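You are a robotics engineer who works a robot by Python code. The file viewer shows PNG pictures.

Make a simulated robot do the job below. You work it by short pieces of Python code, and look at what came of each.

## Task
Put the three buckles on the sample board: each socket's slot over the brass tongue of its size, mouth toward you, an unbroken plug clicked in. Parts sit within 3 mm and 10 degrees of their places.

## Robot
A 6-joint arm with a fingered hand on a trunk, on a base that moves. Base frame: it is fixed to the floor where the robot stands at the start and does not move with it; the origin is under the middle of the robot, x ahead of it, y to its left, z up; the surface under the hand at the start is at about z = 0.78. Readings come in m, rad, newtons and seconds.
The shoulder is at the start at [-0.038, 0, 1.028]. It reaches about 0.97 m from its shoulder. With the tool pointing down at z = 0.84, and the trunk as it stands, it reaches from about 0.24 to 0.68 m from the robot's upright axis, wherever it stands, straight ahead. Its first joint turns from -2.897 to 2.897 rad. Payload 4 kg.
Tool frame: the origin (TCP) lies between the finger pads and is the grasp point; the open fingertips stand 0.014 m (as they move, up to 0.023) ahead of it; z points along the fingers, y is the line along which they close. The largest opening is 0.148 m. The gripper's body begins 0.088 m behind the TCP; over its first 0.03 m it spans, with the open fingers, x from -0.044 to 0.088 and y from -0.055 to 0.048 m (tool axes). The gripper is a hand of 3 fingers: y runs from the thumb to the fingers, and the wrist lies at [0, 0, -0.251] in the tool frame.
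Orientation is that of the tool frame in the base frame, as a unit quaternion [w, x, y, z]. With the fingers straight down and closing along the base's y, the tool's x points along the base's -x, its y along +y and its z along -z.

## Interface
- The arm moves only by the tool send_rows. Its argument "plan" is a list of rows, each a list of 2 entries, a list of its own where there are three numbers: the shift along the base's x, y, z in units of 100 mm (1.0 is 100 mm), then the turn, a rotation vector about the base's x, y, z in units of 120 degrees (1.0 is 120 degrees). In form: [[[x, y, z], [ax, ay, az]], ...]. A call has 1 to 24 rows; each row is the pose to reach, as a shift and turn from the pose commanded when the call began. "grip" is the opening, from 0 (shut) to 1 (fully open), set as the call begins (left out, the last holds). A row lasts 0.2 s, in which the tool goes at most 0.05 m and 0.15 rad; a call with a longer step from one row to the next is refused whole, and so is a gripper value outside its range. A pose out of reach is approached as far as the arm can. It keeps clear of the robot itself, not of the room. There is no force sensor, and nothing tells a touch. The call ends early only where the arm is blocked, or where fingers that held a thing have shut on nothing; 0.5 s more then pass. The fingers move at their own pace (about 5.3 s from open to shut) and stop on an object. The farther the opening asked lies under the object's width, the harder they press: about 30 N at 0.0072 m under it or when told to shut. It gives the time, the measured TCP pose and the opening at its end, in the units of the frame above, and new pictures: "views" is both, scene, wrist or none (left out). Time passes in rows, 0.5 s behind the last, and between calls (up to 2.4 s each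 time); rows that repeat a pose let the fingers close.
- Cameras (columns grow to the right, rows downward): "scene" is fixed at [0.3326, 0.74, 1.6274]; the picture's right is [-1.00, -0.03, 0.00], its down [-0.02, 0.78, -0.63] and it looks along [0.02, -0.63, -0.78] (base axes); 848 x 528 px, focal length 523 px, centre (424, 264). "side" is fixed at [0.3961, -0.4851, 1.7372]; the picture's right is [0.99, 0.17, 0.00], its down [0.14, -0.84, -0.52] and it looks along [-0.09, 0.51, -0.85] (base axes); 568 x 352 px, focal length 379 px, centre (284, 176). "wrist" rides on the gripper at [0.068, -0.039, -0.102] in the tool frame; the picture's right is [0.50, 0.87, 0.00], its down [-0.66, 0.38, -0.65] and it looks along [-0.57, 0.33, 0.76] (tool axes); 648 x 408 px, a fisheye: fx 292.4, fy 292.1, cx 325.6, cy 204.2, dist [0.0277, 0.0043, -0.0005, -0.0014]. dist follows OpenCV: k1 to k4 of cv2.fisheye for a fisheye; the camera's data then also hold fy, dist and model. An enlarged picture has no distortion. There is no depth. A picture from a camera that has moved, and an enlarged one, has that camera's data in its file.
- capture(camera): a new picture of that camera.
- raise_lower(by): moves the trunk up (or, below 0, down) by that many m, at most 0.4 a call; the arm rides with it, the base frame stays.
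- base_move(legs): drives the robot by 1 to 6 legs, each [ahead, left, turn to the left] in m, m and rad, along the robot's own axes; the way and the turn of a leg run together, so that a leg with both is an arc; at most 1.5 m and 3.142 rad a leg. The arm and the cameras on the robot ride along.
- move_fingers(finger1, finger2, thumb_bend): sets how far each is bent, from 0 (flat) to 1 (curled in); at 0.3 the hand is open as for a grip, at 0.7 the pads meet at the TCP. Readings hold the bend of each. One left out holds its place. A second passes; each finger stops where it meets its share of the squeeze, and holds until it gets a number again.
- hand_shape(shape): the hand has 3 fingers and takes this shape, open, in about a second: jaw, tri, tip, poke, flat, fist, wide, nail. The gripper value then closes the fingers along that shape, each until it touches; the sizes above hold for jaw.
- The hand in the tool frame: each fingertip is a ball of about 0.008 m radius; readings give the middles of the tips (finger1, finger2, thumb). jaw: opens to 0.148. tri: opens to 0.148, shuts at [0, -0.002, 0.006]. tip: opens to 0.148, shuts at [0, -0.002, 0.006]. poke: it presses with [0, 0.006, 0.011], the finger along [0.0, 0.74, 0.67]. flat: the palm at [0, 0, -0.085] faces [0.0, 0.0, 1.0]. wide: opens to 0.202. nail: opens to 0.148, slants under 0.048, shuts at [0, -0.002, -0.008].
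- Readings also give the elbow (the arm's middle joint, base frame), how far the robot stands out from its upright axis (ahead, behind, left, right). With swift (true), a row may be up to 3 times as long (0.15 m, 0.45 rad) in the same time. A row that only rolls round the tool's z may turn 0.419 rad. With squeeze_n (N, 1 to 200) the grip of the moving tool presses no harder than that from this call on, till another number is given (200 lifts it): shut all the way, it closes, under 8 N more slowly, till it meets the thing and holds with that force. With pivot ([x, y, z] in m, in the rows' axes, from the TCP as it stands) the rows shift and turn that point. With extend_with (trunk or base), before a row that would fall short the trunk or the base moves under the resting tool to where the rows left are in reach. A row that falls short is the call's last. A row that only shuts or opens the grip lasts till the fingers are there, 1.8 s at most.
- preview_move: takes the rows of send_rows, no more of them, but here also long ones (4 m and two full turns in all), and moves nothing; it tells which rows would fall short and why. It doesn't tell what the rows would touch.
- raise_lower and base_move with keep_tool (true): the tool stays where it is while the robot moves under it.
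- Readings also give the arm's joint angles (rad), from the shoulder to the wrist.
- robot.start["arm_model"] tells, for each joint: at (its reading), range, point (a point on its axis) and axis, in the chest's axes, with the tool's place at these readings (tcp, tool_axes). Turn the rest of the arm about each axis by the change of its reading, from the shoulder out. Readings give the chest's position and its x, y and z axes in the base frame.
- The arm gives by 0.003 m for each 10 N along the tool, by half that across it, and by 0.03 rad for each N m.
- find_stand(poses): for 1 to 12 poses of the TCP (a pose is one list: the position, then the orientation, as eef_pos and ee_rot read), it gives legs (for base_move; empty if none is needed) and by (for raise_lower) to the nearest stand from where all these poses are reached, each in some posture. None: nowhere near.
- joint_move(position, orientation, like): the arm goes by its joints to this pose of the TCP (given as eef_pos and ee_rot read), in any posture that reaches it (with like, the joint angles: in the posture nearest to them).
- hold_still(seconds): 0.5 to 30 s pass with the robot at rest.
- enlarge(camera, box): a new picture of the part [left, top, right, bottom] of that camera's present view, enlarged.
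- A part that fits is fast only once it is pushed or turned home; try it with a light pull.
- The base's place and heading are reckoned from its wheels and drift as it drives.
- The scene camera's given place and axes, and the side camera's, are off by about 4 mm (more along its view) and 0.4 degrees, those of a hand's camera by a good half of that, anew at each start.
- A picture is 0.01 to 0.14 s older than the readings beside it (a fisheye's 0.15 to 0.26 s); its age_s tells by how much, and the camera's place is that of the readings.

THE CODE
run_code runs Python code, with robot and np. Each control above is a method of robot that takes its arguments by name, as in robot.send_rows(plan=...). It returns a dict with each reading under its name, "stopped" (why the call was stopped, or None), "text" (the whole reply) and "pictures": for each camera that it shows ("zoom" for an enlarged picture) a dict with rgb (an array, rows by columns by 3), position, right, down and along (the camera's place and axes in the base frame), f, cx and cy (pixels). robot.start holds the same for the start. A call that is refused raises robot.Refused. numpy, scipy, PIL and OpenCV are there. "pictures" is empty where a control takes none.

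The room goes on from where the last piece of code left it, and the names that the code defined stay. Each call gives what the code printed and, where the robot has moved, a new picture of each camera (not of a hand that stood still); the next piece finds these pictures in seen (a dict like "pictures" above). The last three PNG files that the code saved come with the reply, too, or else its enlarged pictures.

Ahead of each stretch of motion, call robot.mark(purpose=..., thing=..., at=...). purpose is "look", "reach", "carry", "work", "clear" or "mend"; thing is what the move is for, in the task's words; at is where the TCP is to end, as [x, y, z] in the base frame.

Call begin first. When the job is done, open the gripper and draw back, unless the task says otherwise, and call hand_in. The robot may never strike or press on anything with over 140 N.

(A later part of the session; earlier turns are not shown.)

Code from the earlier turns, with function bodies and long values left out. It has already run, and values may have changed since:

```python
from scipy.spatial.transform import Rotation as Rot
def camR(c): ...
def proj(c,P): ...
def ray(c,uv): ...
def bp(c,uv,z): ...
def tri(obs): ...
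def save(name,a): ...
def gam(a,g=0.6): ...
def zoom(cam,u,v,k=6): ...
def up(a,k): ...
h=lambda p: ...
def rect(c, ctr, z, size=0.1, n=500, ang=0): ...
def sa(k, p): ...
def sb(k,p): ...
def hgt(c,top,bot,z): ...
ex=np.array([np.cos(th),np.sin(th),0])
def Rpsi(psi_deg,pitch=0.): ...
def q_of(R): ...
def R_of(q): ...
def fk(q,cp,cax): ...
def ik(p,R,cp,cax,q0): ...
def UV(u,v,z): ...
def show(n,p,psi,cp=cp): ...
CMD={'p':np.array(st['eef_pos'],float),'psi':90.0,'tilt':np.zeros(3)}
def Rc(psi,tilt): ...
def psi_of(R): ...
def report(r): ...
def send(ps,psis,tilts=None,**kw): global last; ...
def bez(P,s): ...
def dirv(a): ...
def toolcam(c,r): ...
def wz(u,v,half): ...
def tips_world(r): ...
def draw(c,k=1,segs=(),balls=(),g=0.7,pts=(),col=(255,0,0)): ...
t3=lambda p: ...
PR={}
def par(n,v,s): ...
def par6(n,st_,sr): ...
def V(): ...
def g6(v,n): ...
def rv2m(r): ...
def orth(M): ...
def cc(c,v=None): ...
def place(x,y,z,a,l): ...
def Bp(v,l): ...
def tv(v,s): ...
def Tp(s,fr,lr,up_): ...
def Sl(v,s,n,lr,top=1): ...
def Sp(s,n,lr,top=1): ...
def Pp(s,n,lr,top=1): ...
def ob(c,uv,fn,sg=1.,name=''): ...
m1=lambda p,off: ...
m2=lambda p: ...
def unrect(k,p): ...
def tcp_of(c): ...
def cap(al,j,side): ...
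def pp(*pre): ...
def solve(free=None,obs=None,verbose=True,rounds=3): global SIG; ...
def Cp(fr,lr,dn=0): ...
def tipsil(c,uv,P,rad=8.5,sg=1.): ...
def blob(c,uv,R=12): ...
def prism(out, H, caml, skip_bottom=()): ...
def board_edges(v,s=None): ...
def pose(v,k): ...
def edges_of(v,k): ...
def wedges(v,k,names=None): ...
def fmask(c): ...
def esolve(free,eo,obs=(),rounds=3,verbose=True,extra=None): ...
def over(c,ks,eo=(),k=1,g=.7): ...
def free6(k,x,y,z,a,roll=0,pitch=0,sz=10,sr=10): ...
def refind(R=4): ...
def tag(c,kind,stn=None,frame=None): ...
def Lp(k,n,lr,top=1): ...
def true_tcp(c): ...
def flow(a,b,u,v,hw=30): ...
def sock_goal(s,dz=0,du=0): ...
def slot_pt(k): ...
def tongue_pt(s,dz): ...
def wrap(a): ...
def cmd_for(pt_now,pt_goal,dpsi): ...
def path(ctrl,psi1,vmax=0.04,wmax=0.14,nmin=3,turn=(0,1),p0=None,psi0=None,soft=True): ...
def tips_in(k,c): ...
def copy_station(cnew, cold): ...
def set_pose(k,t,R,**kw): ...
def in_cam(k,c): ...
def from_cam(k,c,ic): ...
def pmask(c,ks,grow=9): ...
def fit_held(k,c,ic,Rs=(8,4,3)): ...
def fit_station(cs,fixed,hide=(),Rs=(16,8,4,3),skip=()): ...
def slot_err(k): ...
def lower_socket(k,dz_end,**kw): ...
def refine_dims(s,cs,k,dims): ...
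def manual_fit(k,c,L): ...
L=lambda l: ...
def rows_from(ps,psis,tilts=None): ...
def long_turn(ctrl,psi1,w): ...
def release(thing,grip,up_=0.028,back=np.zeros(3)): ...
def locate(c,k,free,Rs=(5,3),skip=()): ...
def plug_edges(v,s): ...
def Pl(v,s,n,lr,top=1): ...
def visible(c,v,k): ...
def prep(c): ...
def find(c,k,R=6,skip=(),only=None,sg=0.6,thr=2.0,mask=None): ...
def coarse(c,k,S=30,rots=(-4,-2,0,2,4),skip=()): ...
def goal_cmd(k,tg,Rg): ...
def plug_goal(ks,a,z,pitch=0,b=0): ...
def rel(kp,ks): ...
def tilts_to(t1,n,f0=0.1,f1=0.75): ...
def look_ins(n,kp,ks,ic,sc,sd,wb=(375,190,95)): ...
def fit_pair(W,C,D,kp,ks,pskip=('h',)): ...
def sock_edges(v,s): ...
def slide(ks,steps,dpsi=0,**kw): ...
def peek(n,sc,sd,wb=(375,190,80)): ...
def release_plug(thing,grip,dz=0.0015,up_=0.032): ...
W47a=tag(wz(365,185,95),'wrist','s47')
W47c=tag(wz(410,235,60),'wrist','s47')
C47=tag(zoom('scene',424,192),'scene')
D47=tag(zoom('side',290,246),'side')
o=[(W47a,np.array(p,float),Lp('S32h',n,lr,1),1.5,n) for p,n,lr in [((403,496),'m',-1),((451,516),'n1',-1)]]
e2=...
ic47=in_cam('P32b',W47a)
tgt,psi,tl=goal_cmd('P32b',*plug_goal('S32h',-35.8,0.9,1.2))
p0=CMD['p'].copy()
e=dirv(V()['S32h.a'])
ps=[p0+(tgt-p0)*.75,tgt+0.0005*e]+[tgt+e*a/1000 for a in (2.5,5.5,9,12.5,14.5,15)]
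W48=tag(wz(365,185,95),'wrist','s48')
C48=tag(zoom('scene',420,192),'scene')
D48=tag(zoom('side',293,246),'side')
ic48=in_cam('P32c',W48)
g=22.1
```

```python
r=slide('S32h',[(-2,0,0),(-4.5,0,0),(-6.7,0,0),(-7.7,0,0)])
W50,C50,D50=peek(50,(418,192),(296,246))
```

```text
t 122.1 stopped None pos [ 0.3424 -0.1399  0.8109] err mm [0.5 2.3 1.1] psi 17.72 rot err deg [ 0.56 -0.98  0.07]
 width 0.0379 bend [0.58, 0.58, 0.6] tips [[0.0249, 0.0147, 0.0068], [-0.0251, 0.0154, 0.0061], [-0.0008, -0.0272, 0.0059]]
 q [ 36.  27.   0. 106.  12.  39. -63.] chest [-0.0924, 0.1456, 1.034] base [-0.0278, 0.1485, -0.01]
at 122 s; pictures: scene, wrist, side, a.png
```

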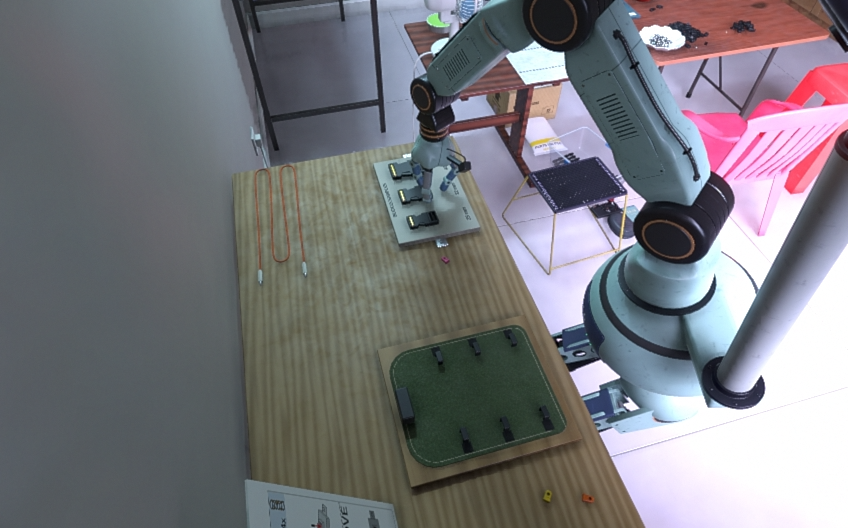

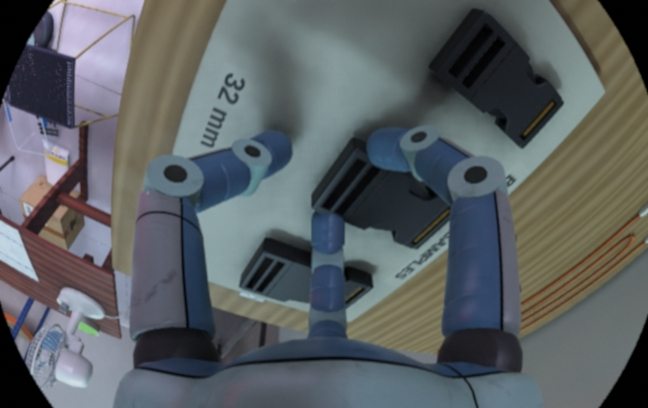

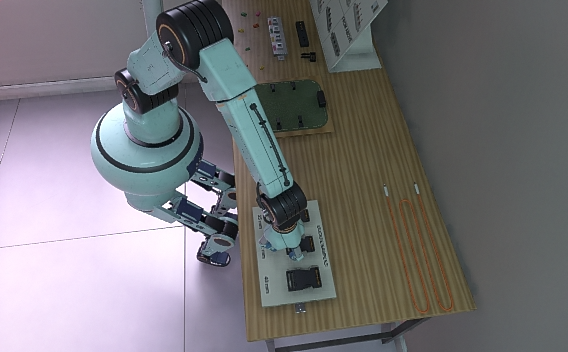

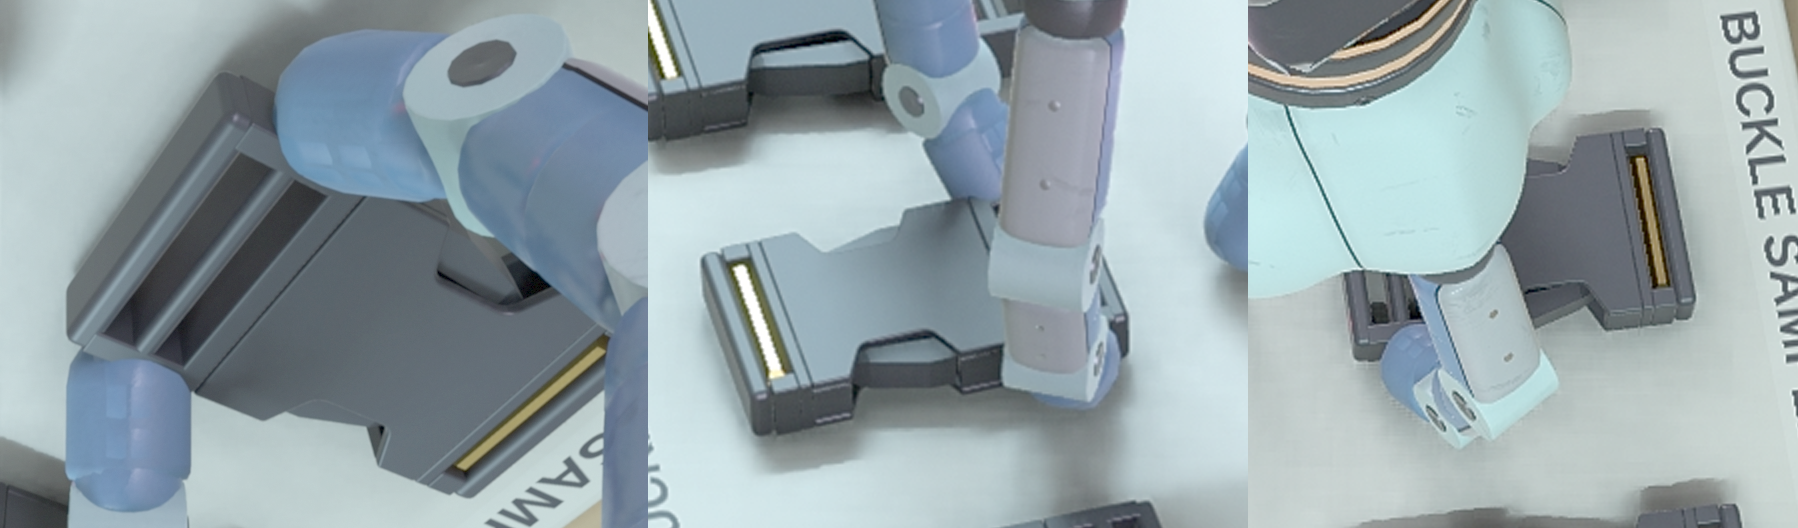

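```python
p1_=CMD['p']+0.003*ex;p0=p1_+[0,0,0.0007];end=np.array([0.30,-0.11,0.98])
robot.mark(purpose='clear',thing='32 mm plug',at=[float(x) for x in end])
send([p1_,p0,p0],[CMD['psi']]*3,grip=0.44)
ps,an=path([p0+[0,0,0.06],p0+[0,0,0.11],end],CMD['psi'],vmax=0.03,soft=False)
r=send(ps,an,tilts_to(np.zeros(3),len(ps)),grip=1.0)
CF=tag(zoom('scene',415,195,6),'scene');DF=tag(zoom('side',300,248,4),'side')
v=V();ks=[]
for s,k in [(25,'S25h'),(32,'S32h'),(40,'S40g')]:
    for n in (f'S{s}z',f'P{s}z'): free6(n,v[k+'.x'],v[k+'.y'],794,v[k+'.a'],sz=2,sr=2)
    for R in (6,4,3):
        e=[x for c in (CF,DF) for x in find(c,f'S{s}z',R,only=['r0','l0','r4','l4','bar','sl','sr'])+find(c,f'P{s}z',R,only=['r','l','b','w'])];esolve([f'S{s}z',f'P{s}z'],e,verbose=R==3)
    print(s);slot_err(f'S{s}z');rel(f'P{s}z',f'S{s}z')
save('a.png',up(gam(CF['rgb'],.65),2)[:,400:1400]);save('b.png',up(gam(DF['rgb'],.65),3)[:,400:1300])
```

```text
t 123.2 stopped None pos [ 0.3417 -0.1402  0.8105] err mm [-3.   1.2 -0. ] psi 17.56 rot err deg [ 0.6  -0.73 -0.09]
 width 0.0611 bend [0.58, 0.58, 0.52] tips [[0.0271, 0.018, 0.0024], [-0.0261, 0.0185, 0.003], [0.0, -0.0407, 0.0061]]
 q [ 36.  27.   0. 106.  12.  39. -63.] chest [-0.0921, 0.1466, 1.0339] base [-0.0279, 0.1484, -0.01]
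t 125.5 stopped None pos [ 0.3013 -0.1082  0.9795] err mm [ 1.3  1.8 -0.5] psi 17.73 rot err deg [0.16 0.02 0.07]
 width 0.1468 bend [0.3, 0.3, 0.3] tips [[0.0714, 0.04, 0.0061], [-0.0708, 0.0411, 0.0061], [0.0, -0.0824, 0.0062]]
 q [ 38.   6.   0. 107.   8.  59. -60.] chest [-0.0928, 0.146, 1.0343] base [-0.0278, 0.1485, -0.01]
17 edges, median 0.15 []
25
slot - tongue (u,v,z) [ 0.53 -0.8   0.24] yaw 0.56 roll 0.02 pitch -0.22
plug front in socket [-0.97 -0.77 -0.81] tip offset [26.64 -0.85 -1.3 ] rot deg [-0.59  1.02 -0.26]
25 edges, median 0.15 []
32
slot - tongue (u,v,z) [ 0.59 -0.13  0.21] yaw 0.07 roll -0.09 pitch 0.0
plug front in socket [-1.03  0.   -0.07] tip offset [32.55 -0.19 -0.62] rot deg [-0.06  0.94 -0.34]
23 edges, median 0.15 []
40
slot - tongue (u,v,z) [0.65 0.39 0.48] yaw 0.07 roll -0.52 pitch -0.02
plug front in socket [-0.84  0.1   0.04] tip offset [39.54 -0.06 -0.53] rot deg [ 0.47  0.81 -0.16]
at 126 s; pictures: scene, wrist, side, a.png, b.png
```

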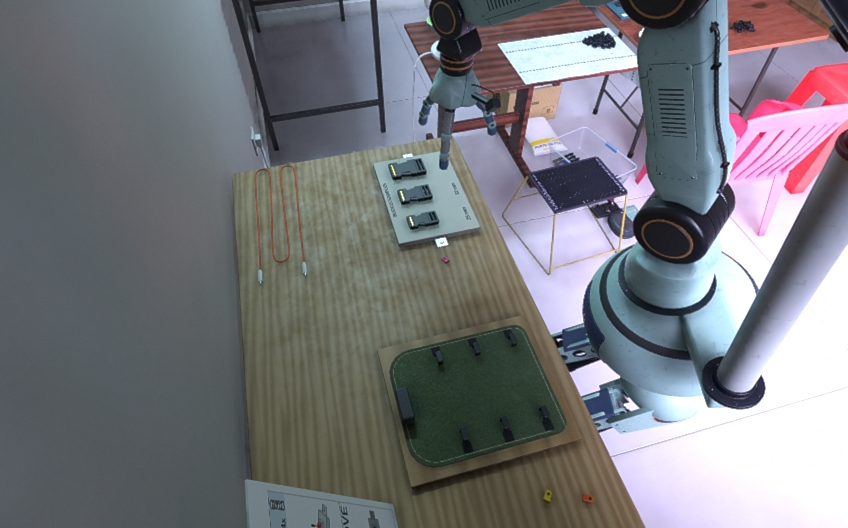

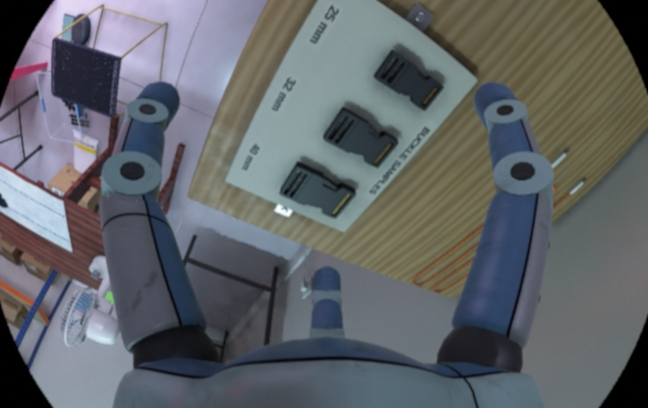

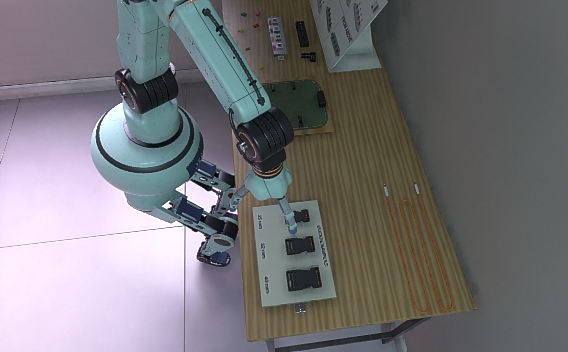

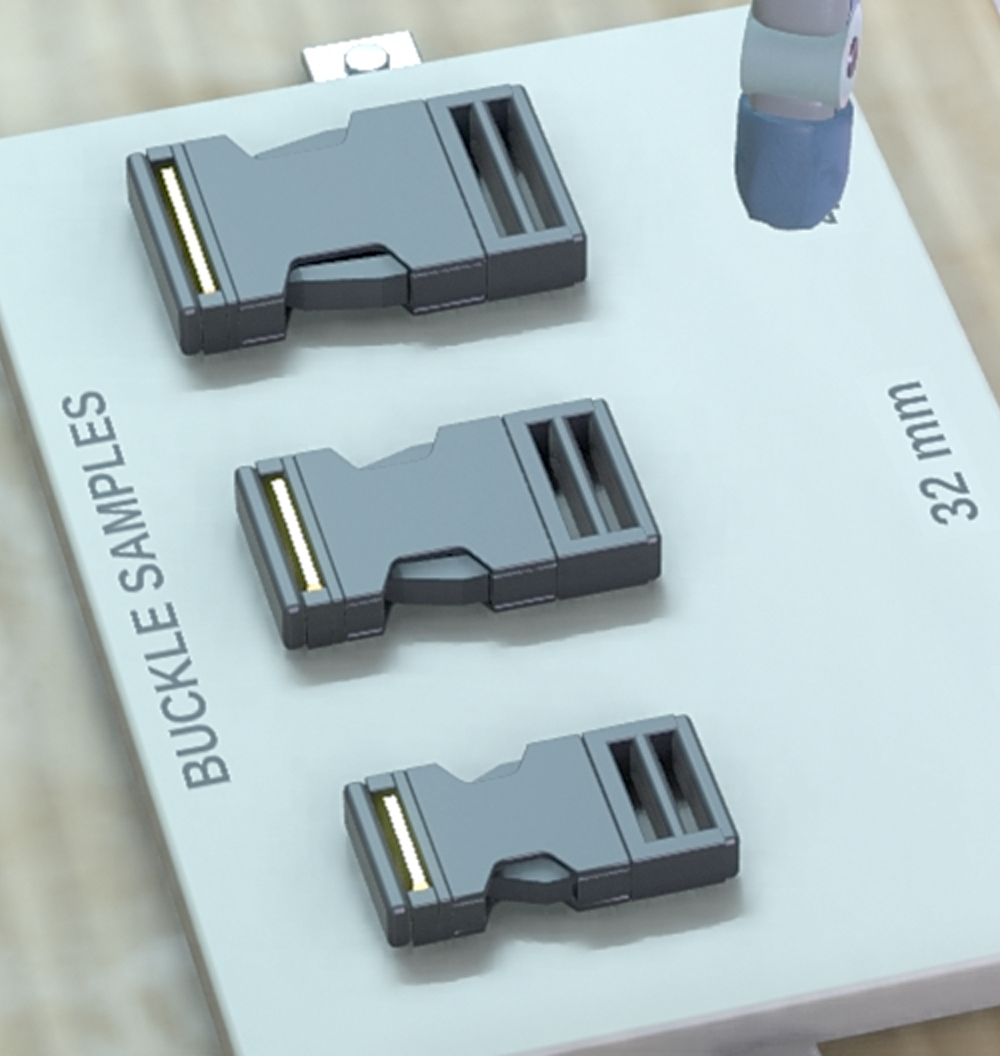

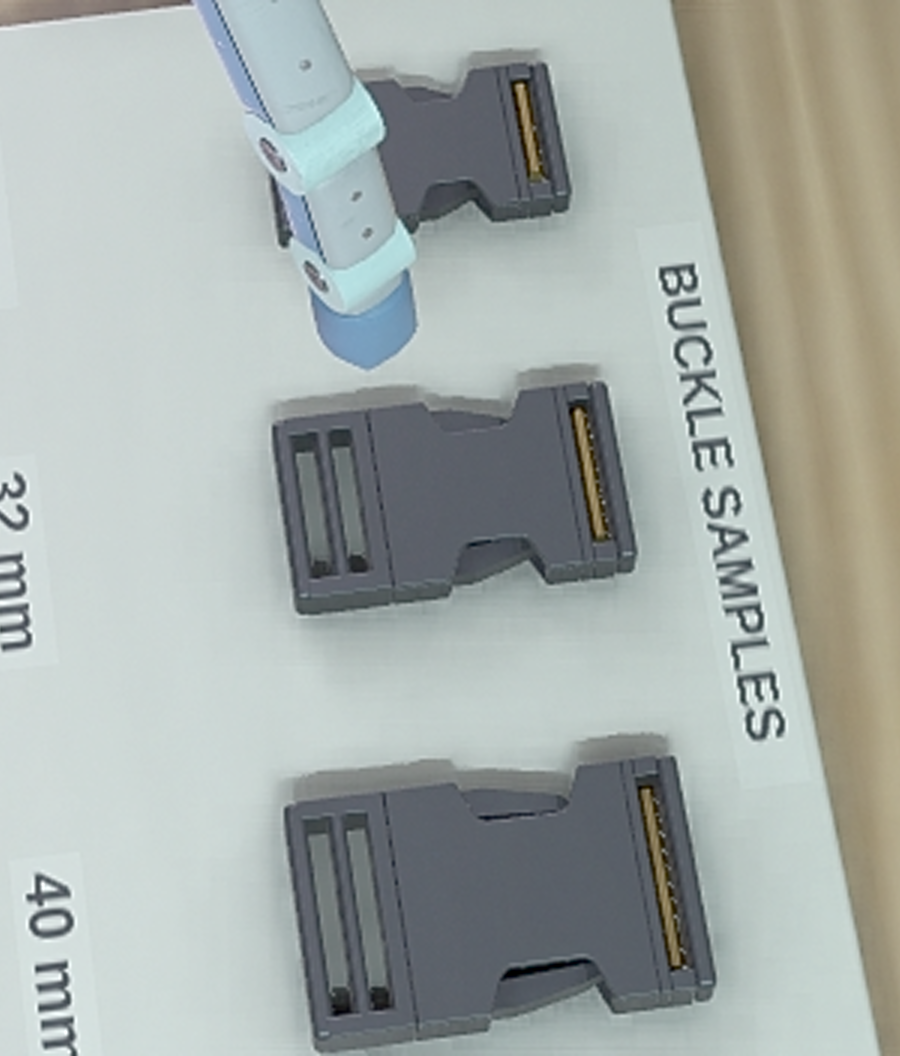

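Request:
hand_in()

```text
Handed in.
```

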